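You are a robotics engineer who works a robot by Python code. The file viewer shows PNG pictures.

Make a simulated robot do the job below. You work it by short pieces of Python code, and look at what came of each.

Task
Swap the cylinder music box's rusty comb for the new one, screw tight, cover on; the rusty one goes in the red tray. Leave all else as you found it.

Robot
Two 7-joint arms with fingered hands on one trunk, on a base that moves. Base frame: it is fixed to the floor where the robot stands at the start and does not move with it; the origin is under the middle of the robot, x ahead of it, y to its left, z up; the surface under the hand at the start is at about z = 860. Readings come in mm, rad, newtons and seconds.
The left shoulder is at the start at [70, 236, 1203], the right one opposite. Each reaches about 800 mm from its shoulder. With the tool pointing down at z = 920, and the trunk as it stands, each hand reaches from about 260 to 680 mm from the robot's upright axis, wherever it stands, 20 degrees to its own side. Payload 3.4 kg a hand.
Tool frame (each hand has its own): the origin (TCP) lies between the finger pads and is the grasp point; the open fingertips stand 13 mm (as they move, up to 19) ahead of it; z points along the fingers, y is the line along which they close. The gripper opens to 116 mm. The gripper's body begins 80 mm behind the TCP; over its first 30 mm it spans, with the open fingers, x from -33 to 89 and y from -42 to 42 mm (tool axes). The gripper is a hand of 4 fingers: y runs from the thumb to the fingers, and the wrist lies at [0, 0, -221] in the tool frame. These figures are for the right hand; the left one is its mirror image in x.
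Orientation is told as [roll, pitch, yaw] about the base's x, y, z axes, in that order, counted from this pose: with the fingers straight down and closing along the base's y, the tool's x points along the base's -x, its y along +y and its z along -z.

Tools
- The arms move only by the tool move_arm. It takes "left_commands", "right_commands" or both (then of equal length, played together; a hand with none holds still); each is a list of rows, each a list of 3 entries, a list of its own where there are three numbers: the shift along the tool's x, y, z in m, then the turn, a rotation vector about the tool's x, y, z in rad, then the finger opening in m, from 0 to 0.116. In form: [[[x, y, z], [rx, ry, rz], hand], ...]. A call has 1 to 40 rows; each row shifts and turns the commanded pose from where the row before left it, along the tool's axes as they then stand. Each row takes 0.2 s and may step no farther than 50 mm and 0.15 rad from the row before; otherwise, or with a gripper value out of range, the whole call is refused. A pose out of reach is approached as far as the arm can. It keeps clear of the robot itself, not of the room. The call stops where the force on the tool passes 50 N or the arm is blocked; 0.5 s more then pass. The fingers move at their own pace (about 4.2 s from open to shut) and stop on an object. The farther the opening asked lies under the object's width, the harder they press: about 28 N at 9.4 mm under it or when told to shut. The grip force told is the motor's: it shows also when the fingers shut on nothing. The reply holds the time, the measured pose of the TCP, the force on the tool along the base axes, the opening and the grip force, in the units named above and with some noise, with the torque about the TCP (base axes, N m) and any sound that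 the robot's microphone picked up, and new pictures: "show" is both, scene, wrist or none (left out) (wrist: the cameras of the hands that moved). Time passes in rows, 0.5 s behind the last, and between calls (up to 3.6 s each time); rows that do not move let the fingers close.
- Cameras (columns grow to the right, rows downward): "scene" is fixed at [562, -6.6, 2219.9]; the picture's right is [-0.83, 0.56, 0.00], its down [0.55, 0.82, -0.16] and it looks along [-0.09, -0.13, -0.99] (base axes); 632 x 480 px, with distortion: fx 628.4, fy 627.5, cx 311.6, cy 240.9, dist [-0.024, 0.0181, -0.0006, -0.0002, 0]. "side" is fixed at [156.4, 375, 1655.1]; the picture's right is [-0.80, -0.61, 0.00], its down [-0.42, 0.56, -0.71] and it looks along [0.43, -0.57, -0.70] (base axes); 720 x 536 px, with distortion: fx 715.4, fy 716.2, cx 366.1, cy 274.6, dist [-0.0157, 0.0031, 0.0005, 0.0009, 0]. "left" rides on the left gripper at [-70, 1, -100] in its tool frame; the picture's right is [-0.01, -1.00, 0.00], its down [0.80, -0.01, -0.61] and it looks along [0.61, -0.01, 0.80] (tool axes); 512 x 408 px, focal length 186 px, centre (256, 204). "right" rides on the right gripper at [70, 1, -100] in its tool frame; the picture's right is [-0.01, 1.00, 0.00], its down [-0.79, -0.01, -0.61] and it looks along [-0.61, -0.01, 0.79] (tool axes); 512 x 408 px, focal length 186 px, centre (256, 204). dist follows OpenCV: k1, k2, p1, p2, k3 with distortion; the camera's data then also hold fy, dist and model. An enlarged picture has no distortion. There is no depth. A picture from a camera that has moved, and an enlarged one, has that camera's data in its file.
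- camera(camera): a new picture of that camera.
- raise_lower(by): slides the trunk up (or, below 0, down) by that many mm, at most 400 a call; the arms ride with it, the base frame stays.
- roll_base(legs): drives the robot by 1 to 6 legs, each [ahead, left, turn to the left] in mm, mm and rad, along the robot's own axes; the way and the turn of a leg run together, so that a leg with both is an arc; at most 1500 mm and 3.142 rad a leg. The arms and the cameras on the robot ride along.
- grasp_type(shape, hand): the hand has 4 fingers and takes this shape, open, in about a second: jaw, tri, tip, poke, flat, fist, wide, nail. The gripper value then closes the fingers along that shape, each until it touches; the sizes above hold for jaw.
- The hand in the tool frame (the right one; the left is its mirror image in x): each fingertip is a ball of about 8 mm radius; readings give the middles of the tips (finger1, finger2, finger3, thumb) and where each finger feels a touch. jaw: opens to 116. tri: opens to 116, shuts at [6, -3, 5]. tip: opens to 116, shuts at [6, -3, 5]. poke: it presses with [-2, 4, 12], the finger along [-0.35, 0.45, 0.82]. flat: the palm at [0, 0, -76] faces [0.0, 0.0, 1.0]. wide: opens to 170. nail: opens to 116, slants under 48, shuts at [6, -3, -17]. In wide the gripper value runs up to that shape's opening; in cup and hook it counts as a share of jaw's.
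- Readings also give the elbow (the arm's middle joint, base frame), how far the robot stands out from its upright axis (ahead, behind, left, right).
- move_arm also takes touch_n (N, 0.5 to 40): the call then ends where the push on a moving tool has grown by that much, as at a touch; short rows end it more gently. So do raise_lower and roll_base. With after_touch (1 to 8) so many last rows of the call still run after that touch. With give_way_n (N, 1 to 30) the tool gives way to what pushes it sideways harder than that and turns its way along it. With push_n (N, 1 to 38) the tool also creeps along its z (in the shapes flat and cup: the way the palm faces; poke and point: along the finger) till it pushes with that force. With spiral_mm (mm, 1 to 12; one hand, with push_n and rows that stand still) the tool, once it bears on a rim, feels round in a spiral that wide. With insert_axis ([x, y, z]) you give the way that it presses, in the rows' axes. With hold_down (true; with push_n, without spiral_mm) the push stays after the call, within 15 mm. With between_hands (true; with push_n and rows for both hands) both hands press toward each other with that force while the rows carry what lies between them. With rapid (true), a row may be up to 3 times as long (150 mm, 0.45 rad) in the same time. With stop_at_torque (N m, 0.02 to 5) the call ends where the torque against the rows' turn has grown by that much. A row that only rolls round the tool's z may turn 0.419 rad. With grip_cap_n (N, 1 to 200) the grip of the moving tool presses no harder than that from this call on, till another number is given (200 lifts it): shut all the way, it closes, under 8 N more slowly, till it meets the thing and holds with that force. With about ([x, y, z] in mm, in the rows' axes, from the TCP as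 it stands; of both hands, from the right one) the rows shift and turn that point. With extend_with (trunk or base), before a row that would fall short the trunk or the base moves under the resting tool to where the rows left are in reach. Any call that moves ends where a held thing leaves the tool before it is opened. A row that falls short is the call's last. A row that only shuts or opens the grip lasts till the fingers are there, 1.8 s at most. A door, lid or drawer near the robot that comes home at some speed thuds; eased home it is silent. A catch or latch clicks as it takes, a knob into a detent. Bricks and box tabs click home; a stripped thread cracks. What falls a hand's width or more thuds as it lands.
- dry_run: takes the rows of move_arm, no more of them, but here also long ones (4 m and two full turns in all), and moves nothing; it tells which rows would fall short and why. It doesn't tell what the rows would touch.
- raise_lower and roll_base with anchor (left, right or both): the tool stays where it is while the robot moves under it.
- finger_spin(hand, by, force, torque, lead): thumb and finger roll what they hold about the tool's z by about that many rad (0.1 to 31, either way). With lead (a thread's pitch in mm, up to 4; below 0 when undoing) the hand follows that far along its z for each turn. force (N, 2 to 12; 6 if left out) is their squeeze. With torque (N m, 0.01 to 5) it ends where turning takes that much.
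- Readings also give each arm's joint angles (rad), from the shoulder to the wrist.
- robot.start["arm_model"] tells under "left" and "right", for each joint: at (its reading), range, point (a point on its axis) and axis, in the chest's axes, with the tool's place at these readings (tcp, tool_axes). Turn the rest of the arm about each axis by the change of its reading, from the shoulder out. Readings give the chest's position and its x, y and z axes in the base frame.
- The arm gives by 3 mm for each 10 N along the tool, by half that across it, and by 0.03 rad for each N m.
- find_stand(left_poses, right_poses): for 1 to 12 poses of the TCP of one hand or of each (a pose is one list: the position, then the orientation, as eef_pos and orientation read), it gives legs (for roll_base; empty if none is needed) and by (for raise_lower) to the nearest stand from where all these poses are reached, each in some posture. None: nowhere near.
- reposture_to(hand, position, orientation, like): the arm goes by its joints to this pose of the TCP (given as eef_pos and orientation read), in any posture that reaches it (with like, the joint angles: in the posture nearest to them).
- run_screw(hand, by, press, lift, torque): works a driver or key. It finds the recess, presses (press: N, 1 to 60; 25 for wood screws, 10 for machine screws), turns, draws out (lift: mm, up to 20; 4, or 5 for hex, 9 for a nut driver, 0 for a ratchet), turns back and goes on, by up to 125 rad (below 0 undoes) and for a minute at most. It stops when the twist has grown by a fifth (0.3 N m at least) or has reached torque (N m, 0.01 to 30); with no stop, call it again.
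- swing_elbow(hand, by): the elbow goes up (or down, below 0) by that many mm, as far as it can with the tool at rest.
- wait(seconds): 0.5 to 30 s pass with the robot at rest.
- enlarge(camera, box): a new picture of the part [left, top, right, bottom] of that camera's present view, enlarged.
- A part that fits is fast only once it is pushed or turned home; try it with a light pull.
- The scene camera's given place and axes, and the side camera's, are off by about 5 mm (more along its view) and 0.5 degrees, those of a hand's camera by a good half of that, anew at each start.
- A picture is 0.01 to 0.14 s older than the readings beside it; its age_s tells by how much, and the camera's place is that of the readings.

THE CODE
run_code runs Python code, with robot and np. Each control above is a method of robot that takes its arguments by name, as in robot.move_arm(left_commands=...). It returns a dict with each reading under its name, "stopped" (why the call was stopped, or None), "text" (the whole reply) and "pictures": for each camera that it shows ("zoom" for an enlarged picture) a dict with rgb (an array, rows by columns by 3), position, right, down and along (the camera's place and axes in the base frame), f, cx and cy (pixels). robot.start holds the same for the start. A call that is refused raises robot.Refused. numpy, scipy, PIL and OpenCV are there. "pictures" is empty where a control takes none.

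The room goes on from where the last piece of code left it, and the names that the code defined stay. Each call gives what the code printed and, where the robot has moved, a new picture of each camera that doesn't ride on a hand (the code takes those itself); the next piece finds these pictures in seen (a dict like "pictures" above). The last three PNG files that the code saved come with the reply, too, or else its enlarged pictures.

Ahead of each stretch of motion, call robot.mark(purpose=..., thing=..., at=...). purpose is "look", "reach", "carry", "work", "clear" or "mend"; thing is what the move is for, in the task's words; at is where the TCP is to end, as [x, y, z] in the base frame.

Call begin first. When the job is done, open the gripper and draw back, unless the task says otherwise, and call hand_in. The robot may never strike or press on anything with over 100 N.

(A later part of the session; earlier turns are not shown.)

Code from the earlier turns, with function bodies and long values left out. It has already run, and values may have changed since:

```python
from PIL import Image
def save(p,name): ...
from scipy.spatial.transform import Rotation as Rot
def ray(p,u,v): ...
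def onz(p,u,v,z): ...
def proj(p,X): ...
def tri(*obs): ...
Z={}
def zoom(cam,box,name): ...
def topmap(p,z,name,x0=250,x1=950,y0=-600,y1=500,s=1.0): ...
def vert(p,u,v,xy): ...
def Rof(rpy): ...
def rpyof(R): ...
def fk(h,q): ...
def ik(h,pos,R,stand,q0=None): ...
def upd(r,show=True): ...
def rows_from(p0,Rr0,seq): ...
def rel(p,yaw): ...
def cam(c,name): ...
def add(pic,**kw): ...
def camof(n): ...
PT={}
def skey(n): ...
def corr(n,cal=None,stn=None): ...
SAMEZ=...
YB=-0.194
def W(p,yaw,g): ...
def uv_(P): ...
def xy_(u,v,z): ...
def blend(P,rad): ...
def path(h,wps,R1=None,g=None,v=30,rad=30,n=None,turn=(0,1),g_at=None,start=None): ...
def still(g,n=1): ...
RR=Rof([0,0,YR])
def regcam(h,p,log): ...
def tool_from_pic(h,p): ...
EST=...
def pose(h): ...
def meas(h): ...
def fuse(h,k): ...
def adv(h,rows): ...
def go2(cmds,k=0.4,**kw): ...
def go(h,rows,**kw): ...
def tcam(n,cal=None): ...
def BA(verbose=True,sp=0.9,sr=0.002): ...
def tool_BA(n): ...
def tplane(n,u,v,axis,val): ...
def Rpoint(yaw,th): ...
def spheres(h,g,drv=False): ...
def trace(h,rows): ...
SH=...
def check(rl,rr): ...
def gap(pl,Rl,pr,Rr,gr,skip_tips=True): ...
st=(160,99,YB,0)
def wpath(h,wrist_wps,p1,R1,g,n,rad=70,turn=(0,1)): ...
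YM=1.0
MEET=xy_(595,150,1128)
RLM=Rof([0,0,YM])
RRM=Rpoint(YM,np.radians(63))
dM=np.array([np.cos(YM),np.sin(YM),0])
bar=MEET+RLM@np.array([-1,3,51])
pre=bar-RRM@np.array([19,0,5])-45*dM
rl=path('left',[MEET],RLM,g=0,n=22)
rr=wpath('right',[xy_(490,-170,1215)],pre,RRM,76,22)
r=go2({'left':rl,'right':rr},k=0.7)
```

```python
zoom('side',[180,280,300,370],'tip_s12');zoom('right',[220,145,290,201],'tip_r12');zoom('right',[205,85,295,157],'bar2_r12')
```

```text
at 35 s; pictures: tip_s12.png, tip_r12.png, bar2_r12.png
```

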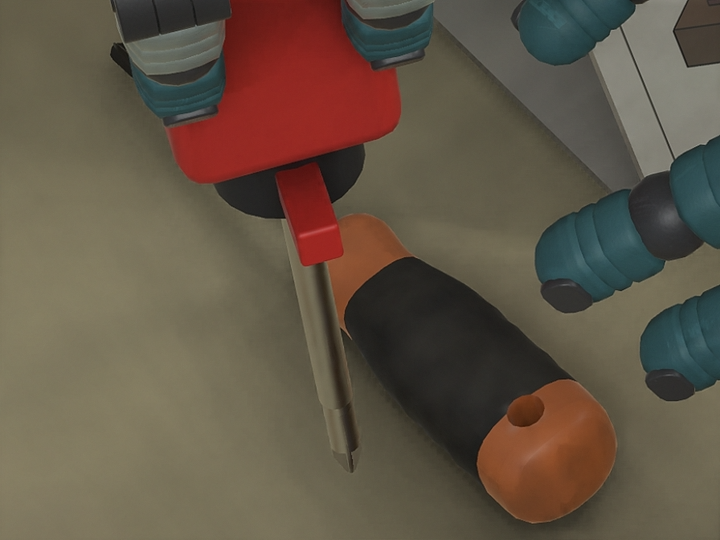

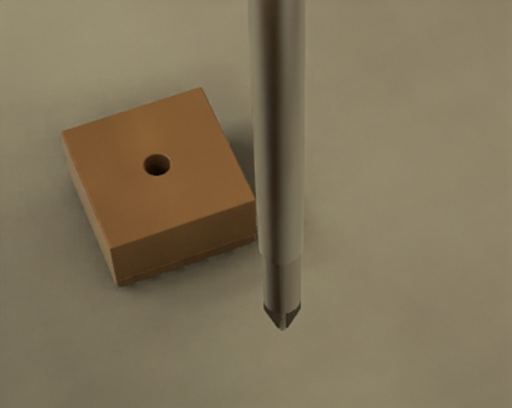

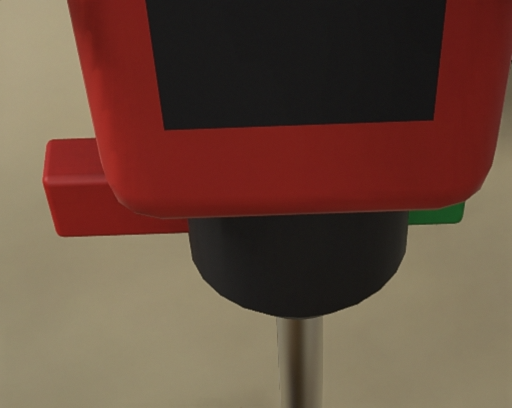

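```python
add('tip_s12',tip12=(351,472),red12=(321,248));add('tip_r12',tip12=(283,330),blk=(157,164.5));add('tip_l12',tip12=(257.5,103))
add('bar2_r12',red12=(53,188));add('bar_r12',blk=(226.5,301),nL=(59,271.5))
BA(['tip12','red12','screw'])
pl,Rl=tool_BA('tip_l12'); pr,Rr=tool_BA('tip_r12'); print(pl,rpyof(Rl),pr,rpyof(Rr))
print('tip in L',Rl.T@(PT['tip12']-pl),'red in L',Rl.T@(PT['red12']-pl),'red in R',Rr.T@(PT['red12']-pr))
C=corr('bar2_r12')
def inL(C,u,v,x):
    o,d=ray(C,u,v); o=Rl.T@(o-pl); d=Rl.T@d; return o+d*(x-o[0])/d[0]
print(inL(C,59,236,2.5),inL(C,463,222,2.5),inL(C,189,235,-1),inL(C,408,230,-1))
```

```text
rms px 0.6 [] tips [ 0.  -0.2  0.3  0.3  0.1  0.1  0.  -0.2 -0.  -0.8 -0.3 -0.1  0.2  0.1
  0.4 -0.7]
side [-1.05 -2.07 -4.68] [ 1.12  1.89 -1.39] +- [2.4  2.74 1.89]
scene [-0.46 -1.48 -0.3 ] [13.74  6.46  6.1 ] +- [3.95 3.91 2.86]
left [-1.68  0.36  4.61] [ 1.03 -1.66 -0.43] +- [0.51 0.47 0.73]
right [2.33 0.19 1.14] [ 0.87 -0.43 -0.56] +- [0.36 0.4  0.75]
tip12 [614.67  30.11 972.29] [0.52 0.48 0.84]
red12 [ 587.27   48.05 1075.68] [0.56 0.61 0.79]
screw [479.9  -38.88 937.42] [0.49 0.46 0.79]
[ 611.65   30.47 1126.61] [0. 0. 1.] [ 579.81  -13.94 1062.34] [ 0.    1.1  -2.14]
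tip in L [ -1.85  -2.9  154.31] red in L [-1.76 29.96 50.95] red in R [ 37.56 -27.09  43.95]
[ 2.5  29.5  54.62] [  2.5  -21.87  52.69] [-1.   13.28 57.65] [ -1.   -15.52  56.98]
at 35 s; pictures: none, as the robot has not moved
```

```python
EST['left']=(pl,Rl);EST['right']=(pr,Rr)
TIP=Rl.T@(PT['tip12']-pl)
yL=Rl[:,1]
th=PT['red12']+yL*(8+5)+[0,0,-0.8]; tgt=th-Rr@np.array([19,-46,5])
robot.mark(purpose="reach",thing="direction bar of the screwdriver",at=list(map(float,tgt)))
r=go('right',path('right',[tgt],g=76,v=14))
robot.mark(purpose="work",thing="direction bar of the screwdriver",at=list(map(float,tgt-16*yL)))
st_=list(map(float,Rr.T@(-yL)*0.002))
r=go('right',[[st_,[0,0,0],0.076]]*8+still(76,2),touch_n=7)
zoom('right',[176,110,336,238],'bar_r13');zoom('left',[220,110,300,174],'tip_l13');zoom('side',[180,280,300,370],'tip_s13')
```

```text
t 37.5 stopped: None [] {'left_touch': [[-18.8, 20.1, 4.3], [16.2, 19.6, 4.1], [15.7, -22.1, 3.8], [-19.1, -20.6, 4.7]], "right joints allow a turn about the tool's z of": [4.538, -2.793]}
  left [612.3, 31.9, 1127.6] [0.001, 0.001, 1.0] F [-0.3, 0.0, -3.9] T [-0.02, 0.02, -0.02] w 37.6 g 28.0
  right [608.0, 22.5, 1061.5] [0.001, 1.096, -2.137] F [0.7, 0.2, 0.1] T [0.01, -0.01, 0.0] w 76.7 g 0.1
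  est right [ 607.98   20.33 1060.84] [    1.7  1096.4 -2137.8] resid [-0.16  2.7   1.33] [-0.9  0.9  0.7]
  tips [[19.2, 44.9, 5.7], [-19.3, 45.9, 4.8], [-19.2, -46.2, 5.0], [19.0, -45.9, 5.3]]
t 40.1 stopped: None [] {'left_mean force': [0.95, -0.73, -2.96], 'heard': 'click', 'right_mean force': [-1.32, 0.64, -0.16], 'right_touch': [None, None, None, [18.9, -39.4, 3.8]], "right joints allow a turn about the tool's z of": [6.283, -1.222], 'left_touch': [[-19.1, 21.0, 3.6], [17.5, 20.5, 4.4], [16.1, -22.3, 4.0], [-18.1, -20.8, 4.8]]}
  left [612.5, 31.6, 1128.0] [-0.001, 0.001, 1.0] F [1.4, -0.6, -2.9] T [-0.06, -0.06, 0.0] w 37.7 g 27.4
  right [622.0, 12.5, 1060.0] [0.005, 1.096, -2.136] F [-0.9, 0.6, -0.5] T [-0.03, -0.07, 0.03] w 74.6 g 0.1
  est right [ 621.64   11.9  1060.54] [    2.4  1096.5 -2137.6] resid [ 0.53  0.57 -0.72] [-0.1 -0.9 -1. ]
  tips [[19.2, 44.9, 5.7], [-19.3, 45.9, 4.8], [-19.2, -46.2, 5.0], [18.5, -45.5, 3.5]]
at 40 s; pictures: scene, side, bar_r13.png, tip_l13.png, tip_s13.png
```

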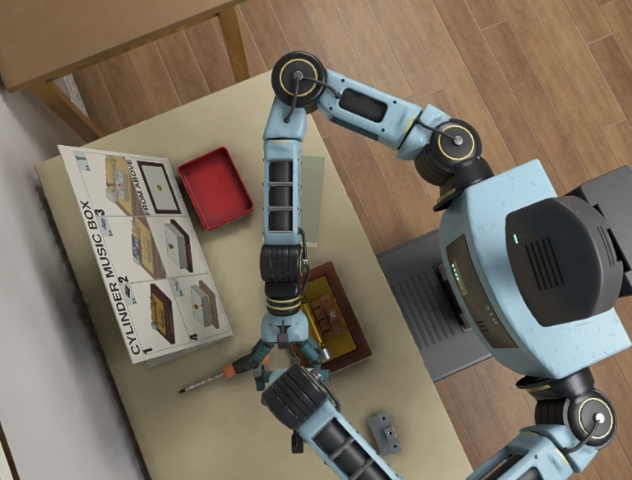

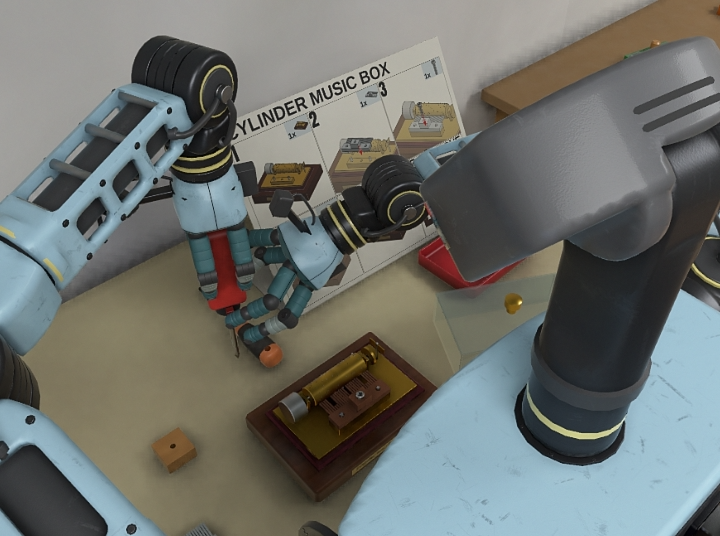

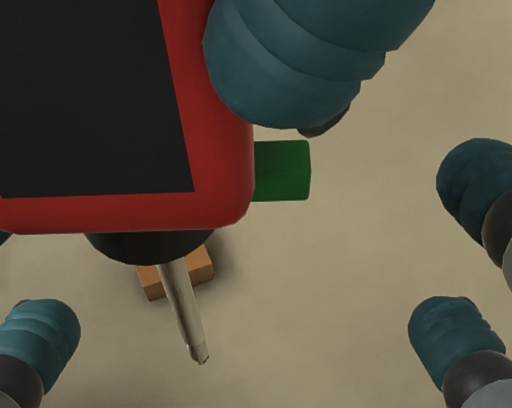

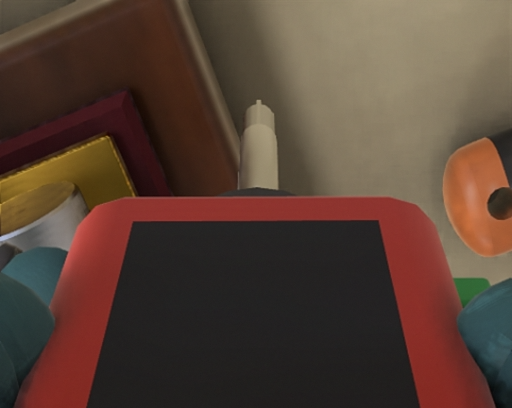

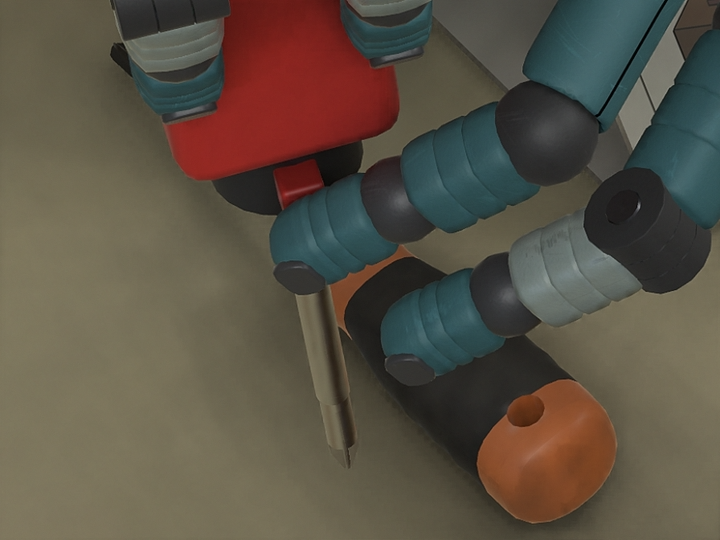

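```python
TIP=tplane('tip_l13',258,102.5,2,154.3); print(TIP)
RLS=Rof([0,0,YM])@Rot.from_rotvec([-0.008,0,0]).as_matrix(); print(RLS@np.array([-0.0015,-0.0165,1]))
hov=PT['screw']+[0,0,14]-RLS@TIP
pr,Rr=pose('right'); w0=pr-221*Rr[:,2]
WAIT=xy_(475,-140,1030)
rr=[[[0,-0.004,-0.002],[0,0,0],0.076],[[-0.002,-0.005,-0.005],[0,0,0],0.076]]
save_=EST['right']; adv('right',rr); pr2,_=pose('right'); w0=pr2-221*Rr[:,2]
r2=wpath('right',[w0-70*dM+[0,0,25]],WAIT,RR,76,20,rad=60,turn=(0.08,1)); EST['right']=save_
for i in range(7,20): r2[i][2]=0.042
rr=rr+r2
rl=still(0,9)+path('left',[np.r_[hov[:2],1135],hov],RLS,g=0,n=13,rad=20)
check(rl,rr); print(robot.dry_run(left_commands=rl,right_commands=rr)['text']); print(max(np.linalg.norm(r[1]) for r in rr),max(np.linalg.norm(r[0]) for r in rr))
```

```text
[ -1.97  -3.05 154.3 ]
[ 0.01 -0.   -1.  ]
L [ 594.  148. 1127.] R [ 603.  131. 1061.] gap -11.0 wristR 332.0 lowR 1033.0
L [ 594.  148. 1127.] R [ 597.  128. 1062.] gap -6.0 wristR 324.0 lowR 1034.0
L [ 594.  148. 1127.] R [ 596.  127. 1062.] gap -5.0 wristR 324.0 lowR 1034.0
L [ 594.  148. 1127.] R [ 595.  123. 1064.] gap -3.0 wristR 322.0 lowR 1036.0
L [ 594.  148. 1127.] R [ 593.  118. 1066.] gap 3.0 wristR 318.0 lowR 1038.0
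L [ 594.  148. 1127.] R [ 591.  108. 1066.] gap 9.0 wristR 314.0 lowR 1038.0
L [ 594.  148. 1127.] R [ 591.   96. 1063.] gap 16.0 wristR 310.0 lowR 1033.0
L [ 594.  148. 1127.] R [ 592.   81. 1056.] gap 22.0 wristR 307.0 lowR 1026.0
L [ 594.  148. 1127.] R [ 593.   63. 1048.] gap 31.0 wristR 303.0 lowR 1016.0
L [ 592.  146. 1127.] R [ 592.   42. 1038.] gap 51.0 wristR 300.0 lowR 1008.0
L [ 585.  141. 1127.] R [ 588.   20. 1028.] gap 67.0 wristR 296.0 lowR 998.0
L [ 574.  132. 1128.] R [ 581.   -4. 1019.] gap 73.0 wristR 293.0 lowR 990.0
L [ 561.  121. 1129.] R [ 571.  -29. 1011.] gap 80.0 wristR 290.0 lowR 984.0
L [ 548.  110. 1130.] R [ 558.  -52. 1006.] gap 88.0 wristR 287.0 lowR 981.0
L [ 534.  100. 1131.] R [ 543.  -74. 1004.] gap 95.0 wristR 284.0 lowR 981.0
L [ 521.   89. 1132.] R [ 526.  -94. 1005.] gap 95.0 wristR 282.0 lowR 984.0
L [ 507.   78. 1133.] R [ 510. -110. 1008.] gap 86.0 wristR 280.0 lowR 989.0
L [ 494.   68. 1133.] R [ 496. -123. 1013.] gap 78.0 wristR 278.0 lowR 996.0
L [ 481.   57. 1129.] R [ 485. -133. 1019.] gap 71.0 wristR 276.0 lowR 1004.0
L [ 476.   53. 1117.] R [ 478. -138. 1025.] gap 70.0 wristR 275.0 lowR 1011.0
L [ 476.   53. 1109.] R [ 476. -140. 1029.] gap 73.0 wristR 275.0 lowR 1015.0
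L [ 476.   53. 1106.] R [ 475. -140. 1030.] gap 74.0 wristR 274.0 lowR 1016.0
every row is in reach
left fingertips at the last pose, as now bent (base frame): [[466.0, -8.0, 1103.0], [448.0, -41.0, 1103.0], [489.0, -67.0, 1103.0], [510.0, -36.0, 1103.0]]
right fingertips at the last pose, as now bent (base frame): [[449.0, -276.0, 1024.0], [411.0, -270.0, 1024.0], [429.0, -180.0, 1024.0], [466.0, -187.0, 1025.0]]
0.15088170296437226 0.027549812085239246
at 40 s; pictures: scene, side
```

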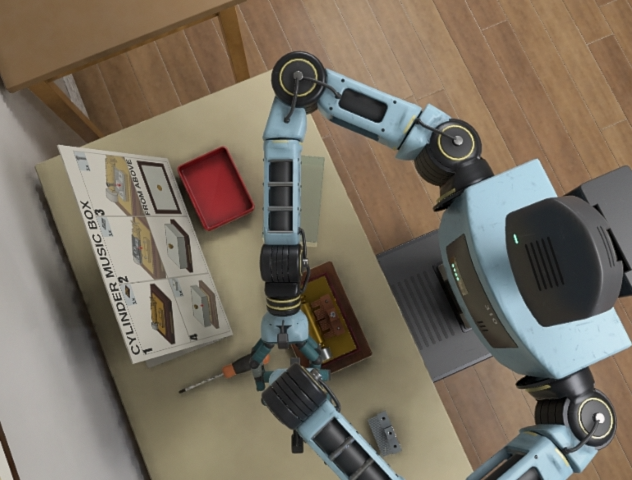

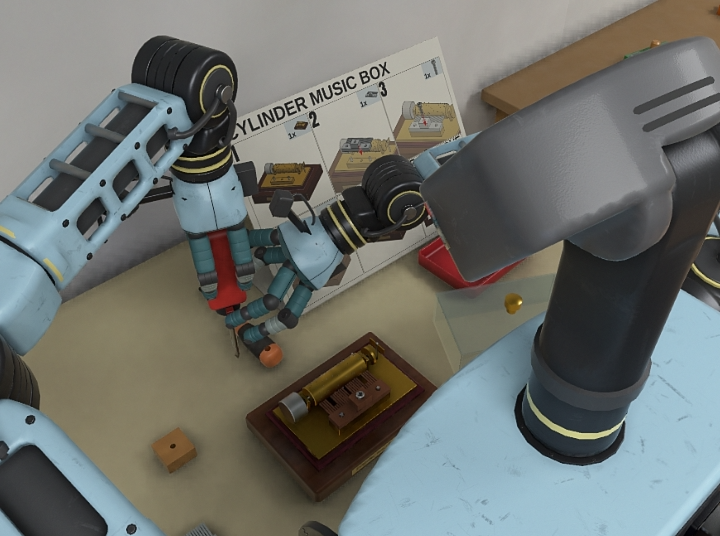

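```python
rr=[[[0,-0.004,-0.002],[0,0,0],0.076],[[-0.002,-0.005,-0.005],[0,0,0],0.076]]
save_=EST['right']; adv('right',rr); pr2,_=pose('right'); w0=pr2-221*Rr[:,2]
r2=wpath('right',[w0-70*dM+[0,0,20]],WAIT,RR,76,22,rad=60,turn=(0.08,1)); EST['right']=save_
for i in range(9,22): r2[i][2]=0.042
rr=rr+r2
rl=still(0,10)+path('left',[np.r_[hov[:2],1128],hov],RLS,g=0,n=14,rad=15)
robot.mark(purpose="reach",thing="comb screw",at=list(map(float,hov)))
r=go2({'left':rl,'right':rr},k=0.7); print(r['right_joint angles'],r['left_joint angles'])
zoom('left',[220,100,300,164],'tip_l14');zoom('side',[300,340,420,430],'tip_s14')
def zat(c,X,half,name):
    Z['tmp_'+{'left':'l','right':'r','side':'s','scene':'t'}[c]]=robot.camera(camera=c)['pictures'][c]; p=corr('tmp_'+{'left':'l','right':'r','side':'s','scene':'t'}[c]); u,v=proj(p,X); H,W_=p['rgb'].shape[:2]; hv=half*H/W_
    u=np.clip(u,half,W_-half); v=np.clip(v,hv,H-hv)
    return zoom(c,[u-half,v-hv,u+half,v+hv],name)
zat('right',PT['screw'],42,'tip_r14')
```

```text
t 46.5 stopped: None [] {"left joints allow a turn about the tool's z of": [4.189, -2.443], 'left_touch': [[-18.7, 20.0, 4.1], [17.4, 20.3, 3.9], [16.5, -22.3, 4.0], [-18.1, -21.7, 4.3]], "right joints allow a turn about the tool's z of": [3.491, -2.269]}
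  left [477.6, -38.2, 1108.0] [0.008, -0.003, 1.001] F [0.5, -0.4, -2.9] T [0.03, -0.02, -0.01] w 37.6 g 27.6
  right [438.8, -229.1, 1030.2] [-0.001, -0.001, 2.948] F [-0.3, 0.2, 0.2] T [-0.01, 0.01, 0.03] w 41.6 g 0.1
  est left [ 478.05  -38.34 1107.18] [  8.3  -1.6 999.7] resid [1.07 1.73 2.05] [ 2.2 -0.9 -0.4]
  tips [[-19.3, 25.0, 4.4], [19.2, 23.5, 4.6], [18.9, -24.9, 3.9], [-18.9, -26.0, 4.0]]
  est right [ 438.66 -229.1  1029.8 ] [  -0.6    0.  2947. ] resid [-0.62 -0.22 -0.29] [ 0.8 -0.2 -0.8]
  tips [[18.4, 28.9, 4.1], [-19.0, 29.0, 4.5], [-18.8, -28.4, 4.4], [18.5, -28.9, 5.4]]
[2.044, 1.393, -1.869, 2.368, -1.396, 1.628, -0.6] [1.852, 0.075, -1.428, 1.677, -1.267, 1.7, 1.265]
at 46 s; pictures: scene, side, tip_l14.png, tip_s14.png, tip_r14.png
```

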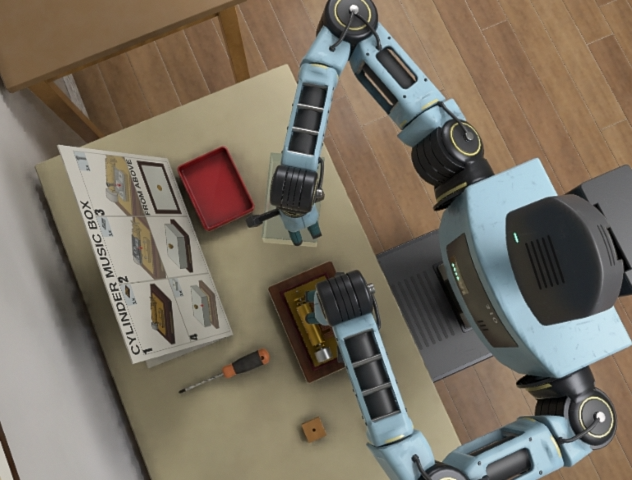

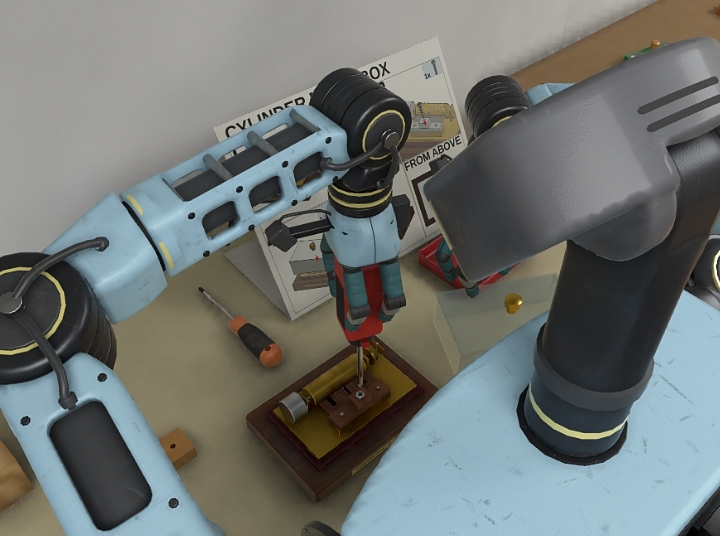

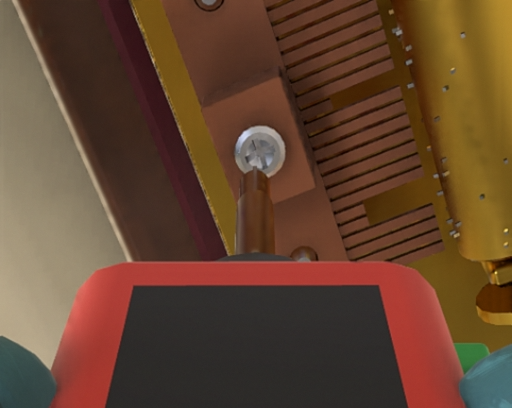

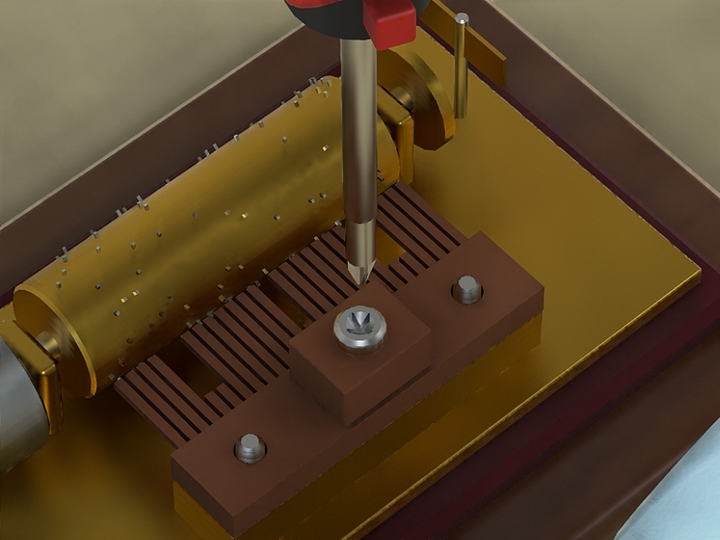

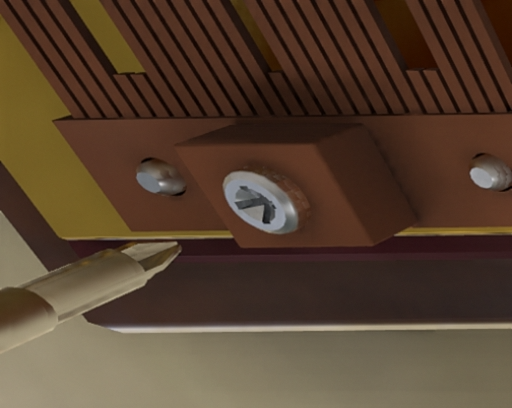

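```python
add('tip_l14',tip14=(256,167),screw=(261,154));add('tip_s14',tip14=(361,287),boFL=(289,343),boNL=(342,394),boNR=(431,330),boFR=(377,280))
add('tip_r14',tip14=(179,247),screw=(253,202),pinL=(148.5,182),pinR=(482,178),ocFL=(53,121),ocNL=(132,230),boFL=(176,146),boFR=(314,143),boNR=(373,245),boNL=(242,247))
SAMEZ.append(['boFL','boFR','boNR','boNL'])
BA(['tip14','screw','pinL','pinR','ocFL'])
for k in ['boFL','boFR','boNR','boNL','screw','pinL','pinR','ocFL','ocNL','ocNR']: print(k,uv_(PT[k]))
pl,Rl=tool_BA('tip_l14'); print(pl,rpyof(Rl),Rl.T@(PT['tip14']-pl),PT['screw']-PT['tip14'])
```

```text
rms px 0.66 [('tip_s14', 'boNL', array([2.9, 0.7]))] tips [ 0.1 -0.4  0.4  0.2  0.3  0.   0.2 -0.3  0.1 -0.8 -0.3 -0.   0.1  0.1
  0.2 -0.7]
side [-0.55 -1.62 -4.1 ] [ 1.48  1.   -1.48] +- [2.35 2.69 1.76]
scene [-0.56 -1.41  0.52] [13.51  6.39  5.61] +- [3.95 3.9  2.72]
left [-1.76  0.43  4.74] [ 1.09 -1.66 -1.  ] +- [0.51 0.47 0.71]
right [2.34 0.14 1.41] [ 0.79 -0.37 -0.92] +- [0.34 0.4  0.7 ]
tip14 [478.89 -37.36 952.14] [0.45 0.45 0.73]
screw [480.23 -38.71 937.47] [0.43 0.42 0.74]
pinL [485.76  -9.22 924.5 ] [0.43 0.43 0.73]
pinR [474.27 -68.24 924.35] [0.44 0.41 0.74]
ocFL [497.85   1.55 921.44] [0.44 0.44 0.74]
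boFL [487.03  66.45 932.87]
boFR [487.27  42.63 932.96]
boNR [469.86  42.65 933.03]
boNL [469.73  66.43 932.94]
screw [478.68  54.6  937.47]
pinL [478.43  84.6  924.5 ]
pinR [478.53  24.48 924.35]
ocFL [488.22  97.5  921.44]
ocNL [468.59  97.38 921.31]
ocNR [468.9   11.62 921.37]
[ 477.76  -37.86 1107.93] [ 0.01 -0.    1.  ] [ -0.92  -2.17 155.77] [  1.34  -1.35 -14.67]
at 46 s; pictures: none, as the robot has not moved
```

```python
EST['left']=(pl,Rl); TIP=Rl.T@(PT['tip14']-pl)
tgt=pl+PT['screw']-PT['tip14']+[0,0,5]
robot.mark(purpose="work",thing="comb screw",at=list(map(float,tgt-[0,0,8])))
r=go('left',path('left',[tgt],g=0,n=4))
zoom('side',[300,340,420,430],'tip_s15');zat('right',PT['screw'],42,'tip_r15')
r=upd(robot.run_screw(hand='left',by=-125,press=15)); print(r['text']); fuse('left',1.0)
zoom('left',[220,100,300,164],'tip_l16');zoom('side',[300,340,420,430],'tip_s16');zat('right',PT['screw'],42,'tip_r16')
```

```text
t 47.9 stopped: None [] {"left joints allow a turn about the tool's z of": [4.189, -2.443], 'left_touch': [[-19.1, 20.6, 3.3], [17.3, 19.5, 4.3], [16.0, -22.2, 4.5], [-19.2, -21.4, 4.3]]}
  left [479.3, -40.3, 1096.8] [0.008, -0.003, 1.001] F [-0.2, -0.1, -3.2] T [0.02, -0.01, 0.01] w 37.6 g 27.9
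  right [438.8, -229.1, 1030.2] [-0.001, -0.001, 2.948] F [0.9, 0.5, 0.2] T [0.02, -0.02, 0.0] w 41.6 g 0.2
  est left [ 479.2   -39.53 1097.69] [  9.3  -1.3 998.7] resid [ 0.24 -0.81 -1.41] [ 0.8 -1.5  1.7]
  tips [[-19.3, 25.0, 4.4], [19.2, 23.5, 4.6], [18.9, -24.9, 3.9], [-18.9, -26.0, 4.0]]
Traceback (most recent call last):
  File "code47", line 7, in <module>
    r=upd(robot.run_screw(hand='left',by=-125,press=15)); print(r['text']); fuse('left',1.0)
          ~~~~~~~~~~~~~~~^^^^^^^^^^^^^^^^^^^^^^^^^^^^^^
Refused: null is not a number from 0 to 20
at 48 s; pictures: scene, side, tip_s15.png, tip_r15.png
```

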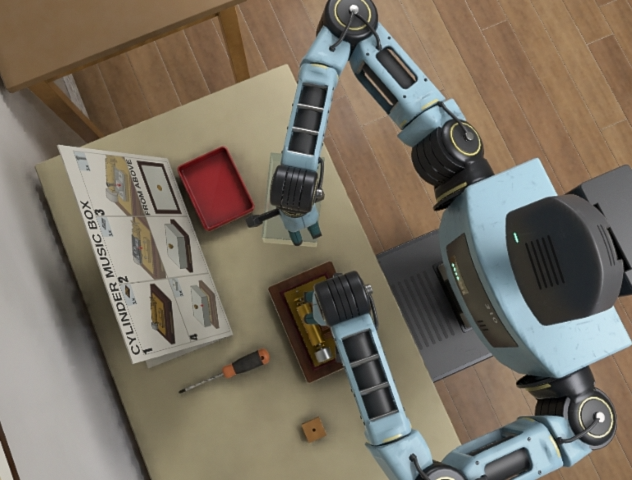

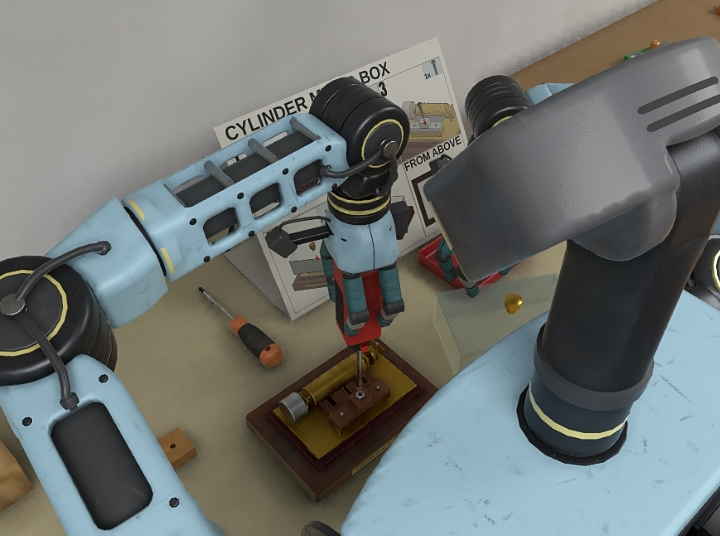

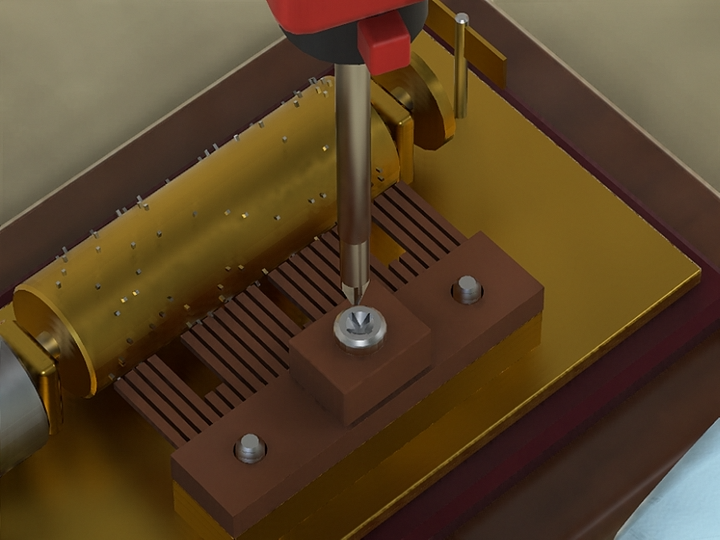

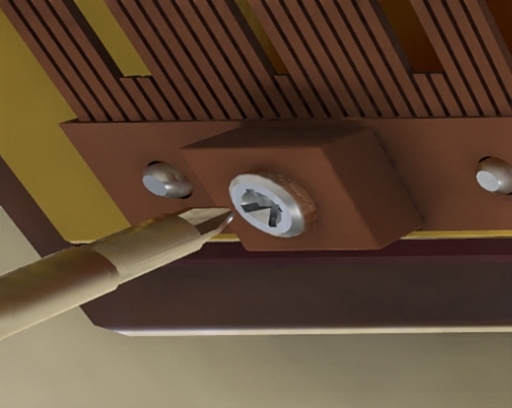

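```python
r=upd(robot.run_screw(hand='left',by=-125,press=15,lift=4)); print(r['text']); fuse('left',1.0)
zoom('left',[220,100,300,164],'tip_l16');zoom('side',[300,340,420,430],'tip_s16');zat('right',PT['screw'],42,'tip_r16')
```

```text
t 72.6 stopped: it comes no further out [] {'turned': 0.0, 'left_touch': [[-18.9, 21.3, 4.9], [17.3, 20.6, 3.8], [15.1, -22.7, 3.7], [-19.4, -21.1, 3.9]]}
  left [482.9, -43.8, 1093.9] [0.039, -0.003, 1.0] F [-0.8, -0.1, -2.9] T [0.01, 0.01, -0.02] w 37.7 g 27.7
  right [438.8, -229.1, 1030.4] [-0.001, -0.001, 2.948] F [0.8, 1.1, 0.0] T [-0.01, 0.05, -0.03] w 41.6 g 0.1
t: 72.6
left_eef_pos: [482.9, -43.8, 1093.9]
left_orientation: [0.039, -0.003, 1.0]
left_ft_force: [-0.8, -0.1, -2.9]
left_torque: [0.01, 0.01, -0.02]
left_gripper_width: 37.7
left_grasp_force: 27.7
left_shape: jaw
left_fingertips: [[-18.6, 26.5, 4.5], [19.2, 23.5, 4.6], [18.9, -24.9, 3.9], [-18.5, -24.9, 2.9]]
left_touch: [[-18.9, 21.3, 4.9], [17.3, 20.6, 3.8], [15.1, -22.7, 3.7], [-19.4, -21.1, 3.9]]
left_joint angles: [1.826, 0.054, -1.454, 1.635, -1.272, 1.695, 1.239]
left_elbow: [530.8, 254.4, 1277.2]
right_eef_pos: [438.8, -229.1, 1030.4]
right_orientation: [-0.001, -0.001, 2.948]
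right_ft_force: [0.8, 1.1, 0.0]
right_torque: [-0.01, 0.05, -0.03]
right_gripper_width: 41.6
right_grasp_force: 0.1
right_shape: tri
right_fingertips: [[18.4, 28.9, 4.1], [-19.0, 29.0, 4.5], [-18.8, -28.4, 4.4], [18.5, -28.9, 5.4]]
right_joint angles: [2.044, 1.393, -1.869, 2.368, -1.396, 1.628, -0.6]
right_elbow: [198.8, -418.6, 1231.3]
trunk travel left (down, up): [-710.0, 230.0]
robot x, y, heading: [160.3, 97.9, -0.195]
stands out: [434.0, 263.0, 293.0, 568.0]
chest position: [160.1, 97.5, 1203.1]
chest axes: [[0.9813, -0.1924, -0.0025], [0.1924, 0.9813, 0.0015], [0.0022, -0.0019, 1.0]]
turned: 0.0
stopped: it comes no further out
  est left [ 482.66  -43.17 1094.59] [  38.    -3.3 1000.2] resid [ 3.46 -3.64 -3.1 ] [17.2 23.1  1.6]
at 73 s; pictures: scene, side, tip_l16.png, tip_s16.png, tip_r16.png
```

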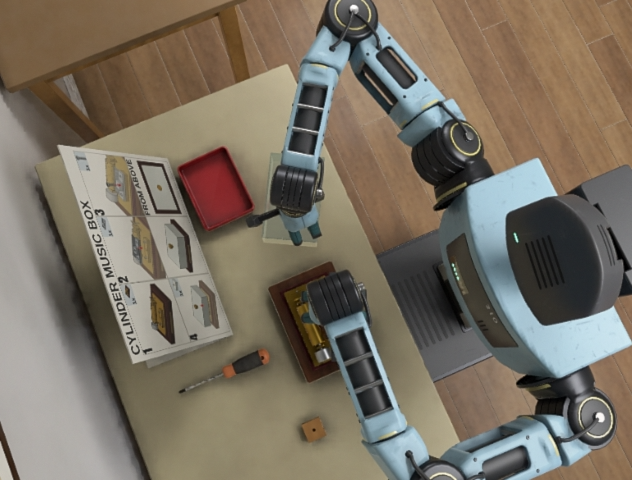

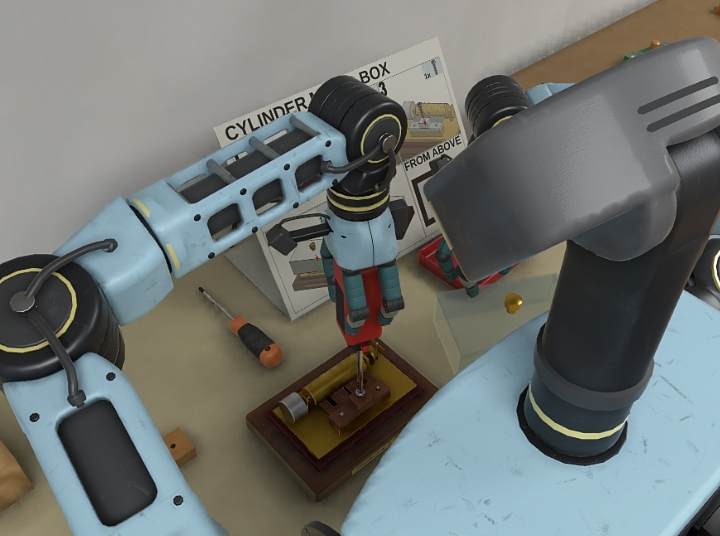

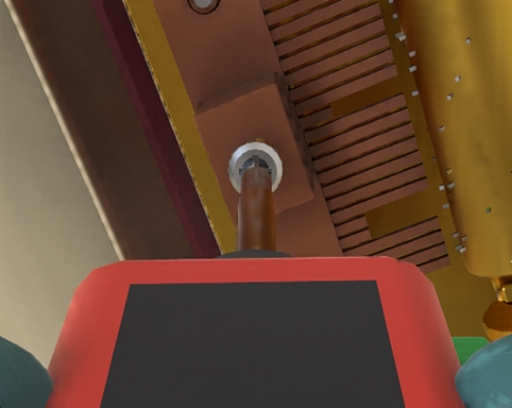

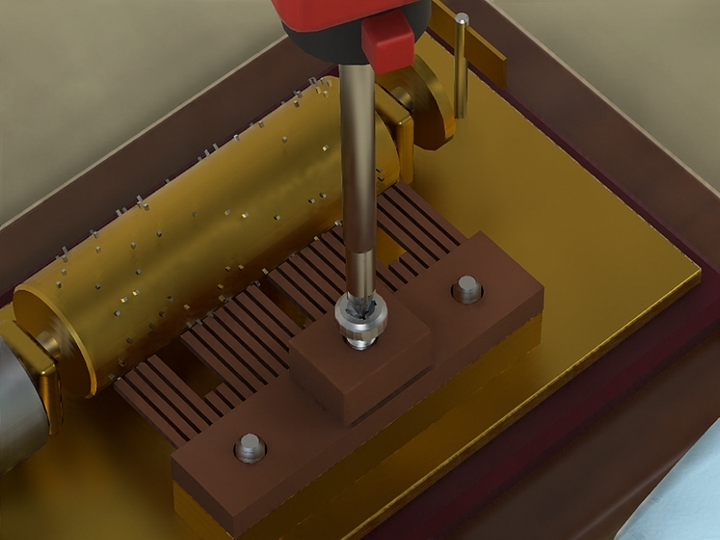

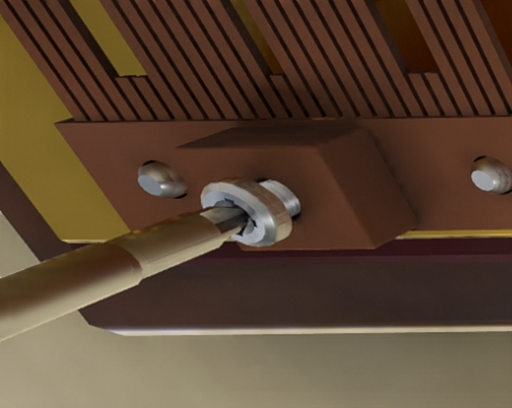

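```python
add('tip_r16',pinL=(150.5,185),pinR=(484,181),ocFL=(55,124),boFL=(178,149),boFR=(316,146),boNR=(375,248),head16=(226,214))
add('tip_s16',head16=(361.5,309));add('tip_l16',head16=(255.5,171),pinL=(203,1))
BA(['head16','screw'])
zat('right',PT['screw']+[0,0,6],26,'tip2_r16');zoom('side',[340,375,380,405],'tip2_s16');zat('right',PT['screw']+[0,0,45],75,'tip3_r16')
```

```text
rms px 0.7 [('tip_s14', 'boNL', array([3.1, 0.8])), ('tip_s16', 'head16', array([-4.2, -1.2]))] tips [ 0.1 -0.3  0.4  0.3  0.3  0.1  0.2 -0.2  0.1 -0.8 -0.3  0.   0.1  0.1
  0.2 -0.7]
side [-0.76 -1.87 -4.  ] [ 1.28  1.14 -1.71] +- [2.34 2.68 1.71]
scene [-0.6  -1.43  0.53] [13.48  6.36  5.52] +- [3.95 3.9  2.66]
left [-1.77  0.42  4.7 ] [ 1.2  -1.67 -1.09] +- [0.51 0.47 0.7 ]
right [2.36 0.16 1.45] [ 0.89 -0.4  -0.99] +- [0.34 0.39 0.68]
head16 [480.69 -38.51 942.66] [0.42 0.44 0.72]
screw [480.28 -38.75 937.5 ] [0.41 0.4  0.71]
at 73 s; pictures: tip2_r16.png, tip2_s16.png, tip3_r16.png
```

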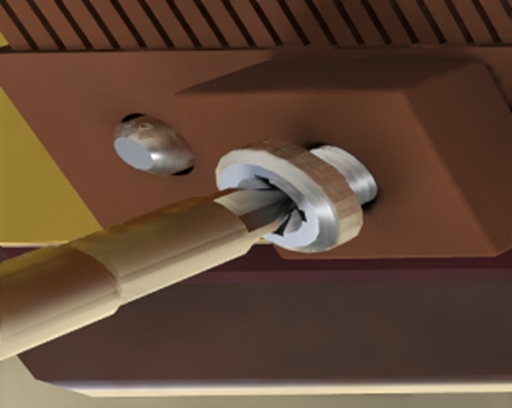

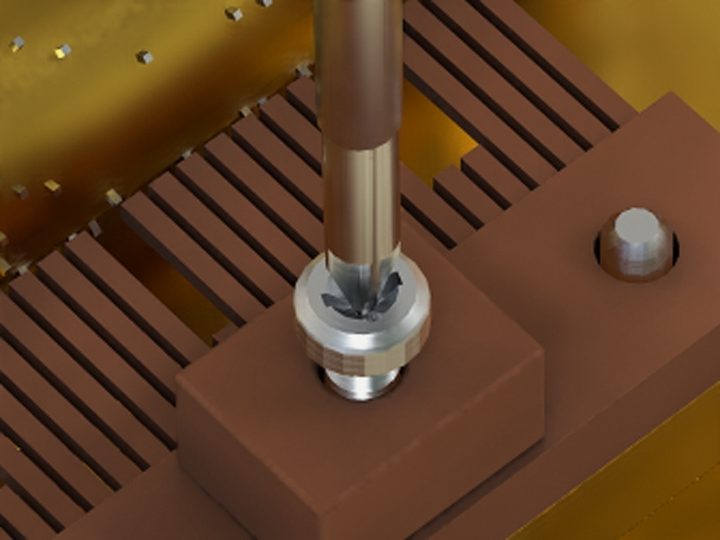

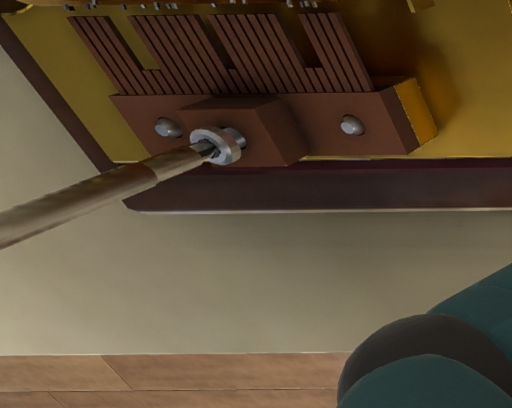

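```python
pl,Rl=tool_BA('tip_l16'); print(pl,rpyof(Rl),pl+Rl@TIP); EST['left']=(pl,Rl)
HEAD=Rl.T@(PT['head16']-pl); print('head in tool',HEAD)
def ppath(h,pt_tool,wps,R1,g,**kw):
    p0,Ra=pose(h); a=p0+Ra@pt_tool
    rows=path(h,wps,R1,g=g,start=(a,Ra),**kw); seq=[];p,R=a,Ra
    for s,rv,gg in rows: p=p+R@np.array(s)*1000;R=R@Rot.from_rotvec(rv).as_matrix();seq.append((p-R@pt_tool,R,gg*1000))
    return rows_from(p0,Ra,seq)
RLS=Rof([0.018,0,YM])
robot.mark(purpose="carry",thing="comb screw",at=list(map(float,pl+[0,0,50])))
r=go('left',ppath('left',HEAD,[np.r_[PT['screw'][:2],PT['head16'][2]+12]],RLS,0,n=7),touch_n=4)
zoom('left',[220,100,300,164],'tip_l17');zoom('side',[300,340,420,430],'tip_s17');zat('right',PT['screw']+[0,0,10],42,'tip_r17')
```

```text
[ 482.35  -42.11 1095.17] [ 0.04 -0.    1.  ] [480.11 -38.83 939.43]
head in tool [ -1.52  -2.36 152.53]
t 74.6 stopped: None [] {"left joints allow a turn about the tool's z of": [4.189, -2.443], 'left_touch': [[-18.9, 20.8, 3.3], [16.9, 19.6, 4.1], [15.2, -21.3, 4.4], [-19.4, -20.9, 4.1]]}
  left [480.2, -40.1, 1108.3] [0.023, 0.004, 1.001] F [-0.4, 0.2, -2.7] T [-0.02, 0.02, 0.01] w 37.7 g 28.0
  right [438.8, -229.3, 1030.2] [-0.001, -0.001, 2.948] F [-0.4, 0.1, -0.7] T [0.0, -0.02, 0.0] w 41.6 g 0.1
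  est left [ 480.21  -40.43 1107.6 ] [  20.1    1.5 1000.1] resid [ 1.07 -0.49  0.97] [-0.4  6.5  0.2]
  tips [[-18.6, 26.5, 4.5], [19.2, 23.5, 4.6], [18.9, -24.9, 3.9], [-18.5, -24.9, 2.9]]
at 75 s; pictures: scene, side, tip_l17.png, tip_s17.png, tip_r17.png
```

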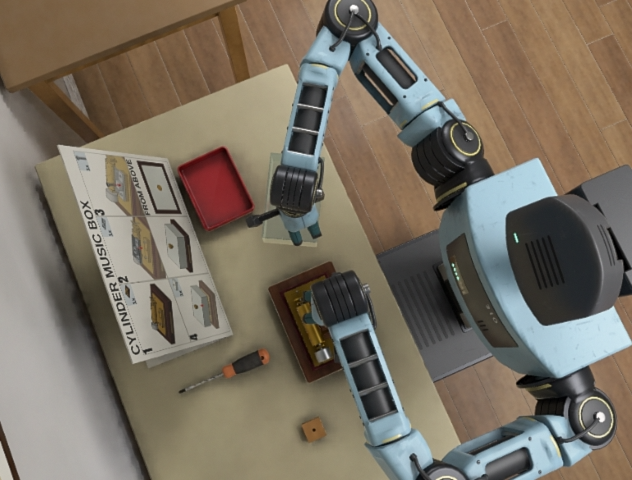

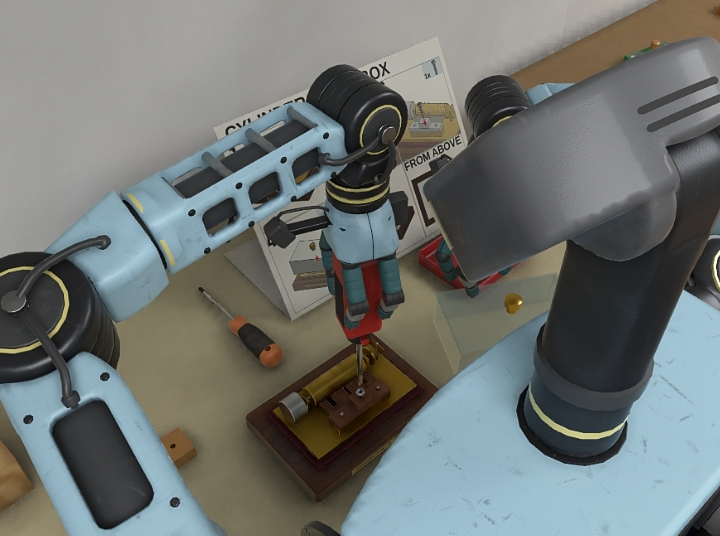

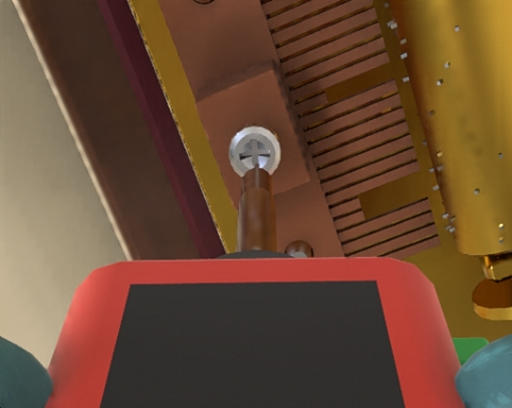

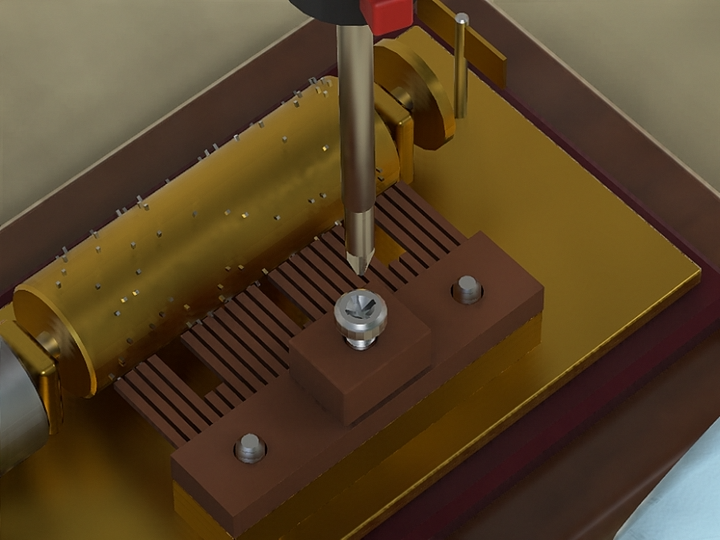

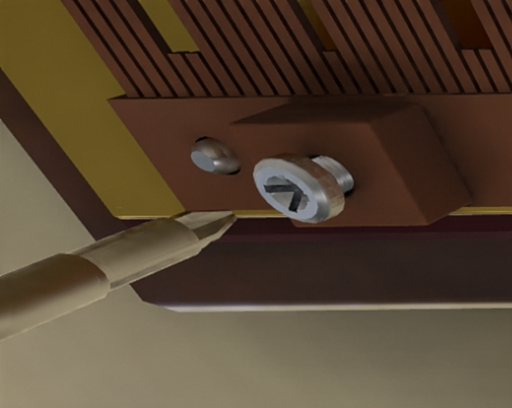

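```python
zoom('side',[340,375,380,405],'tip2_s17')
a=Z['tip2_s16']['rgb'][150:450,220:520];b=Z['tip2_s17']['rgb'][150:450,220:520]
Image.fromarray(np.hstack([a,b])).resize((1200,600)).save('a.png')
add('tip_r17',pinL=(203,162),ocFL=(107,100),boFL=(230,125),boFR=(369,123),boNR=(428,225),head17=(286,189),tip17=(236,217))
add('tip_s17',head17=(361,305),tip17=(362,275));add('tip_l17',head17=(255.5,155),tip17=(255,165))
BA(['head17','tip17','screw'])
zoom('side',[395,45,455,135],'card_s17')
```

```text
rms px 0.71 [('tip_s14', 'boNL', array([3.1, 0.8])), ('tip_s16', 'head16', array([-4.2, -1.2]))] tips [ 0.2 -0.4  0.5  0.2  0.3  0.   0.3 -0.3  0.1 -0.7 -0.3  0.   0.1  0.1
  0.2 -0.7]
side [-0.78 -1.72 -4.08] [ 1.46  1.16 -1.62] +- [2.32 2.67 1.68]
scene [-0.6  -1.4   0.44] [13.5   6.34  5.54] +- [3.95 3.89 2.63]
left [-1.79  0.46  4.68] [ 1.4  -1.7  -1.13] +- [0.51 0.47 0.69]
right [2.34 0.11 1.45] [ 0.74 -0.29 -0.94] +- [0.33 0.39 0.67]
head17 [480.74 -39.75 942.54] [0.41 0.43 0.71]
tip17 [480.28 -39.61 952.59] [0.41 0.43 0.7 ]
screw [480.31 -38.74 937.48] [0.39 0.39 0.7 ]
at 75 s; pictures: tip2_s17.png, a.png, card_s17.png
```

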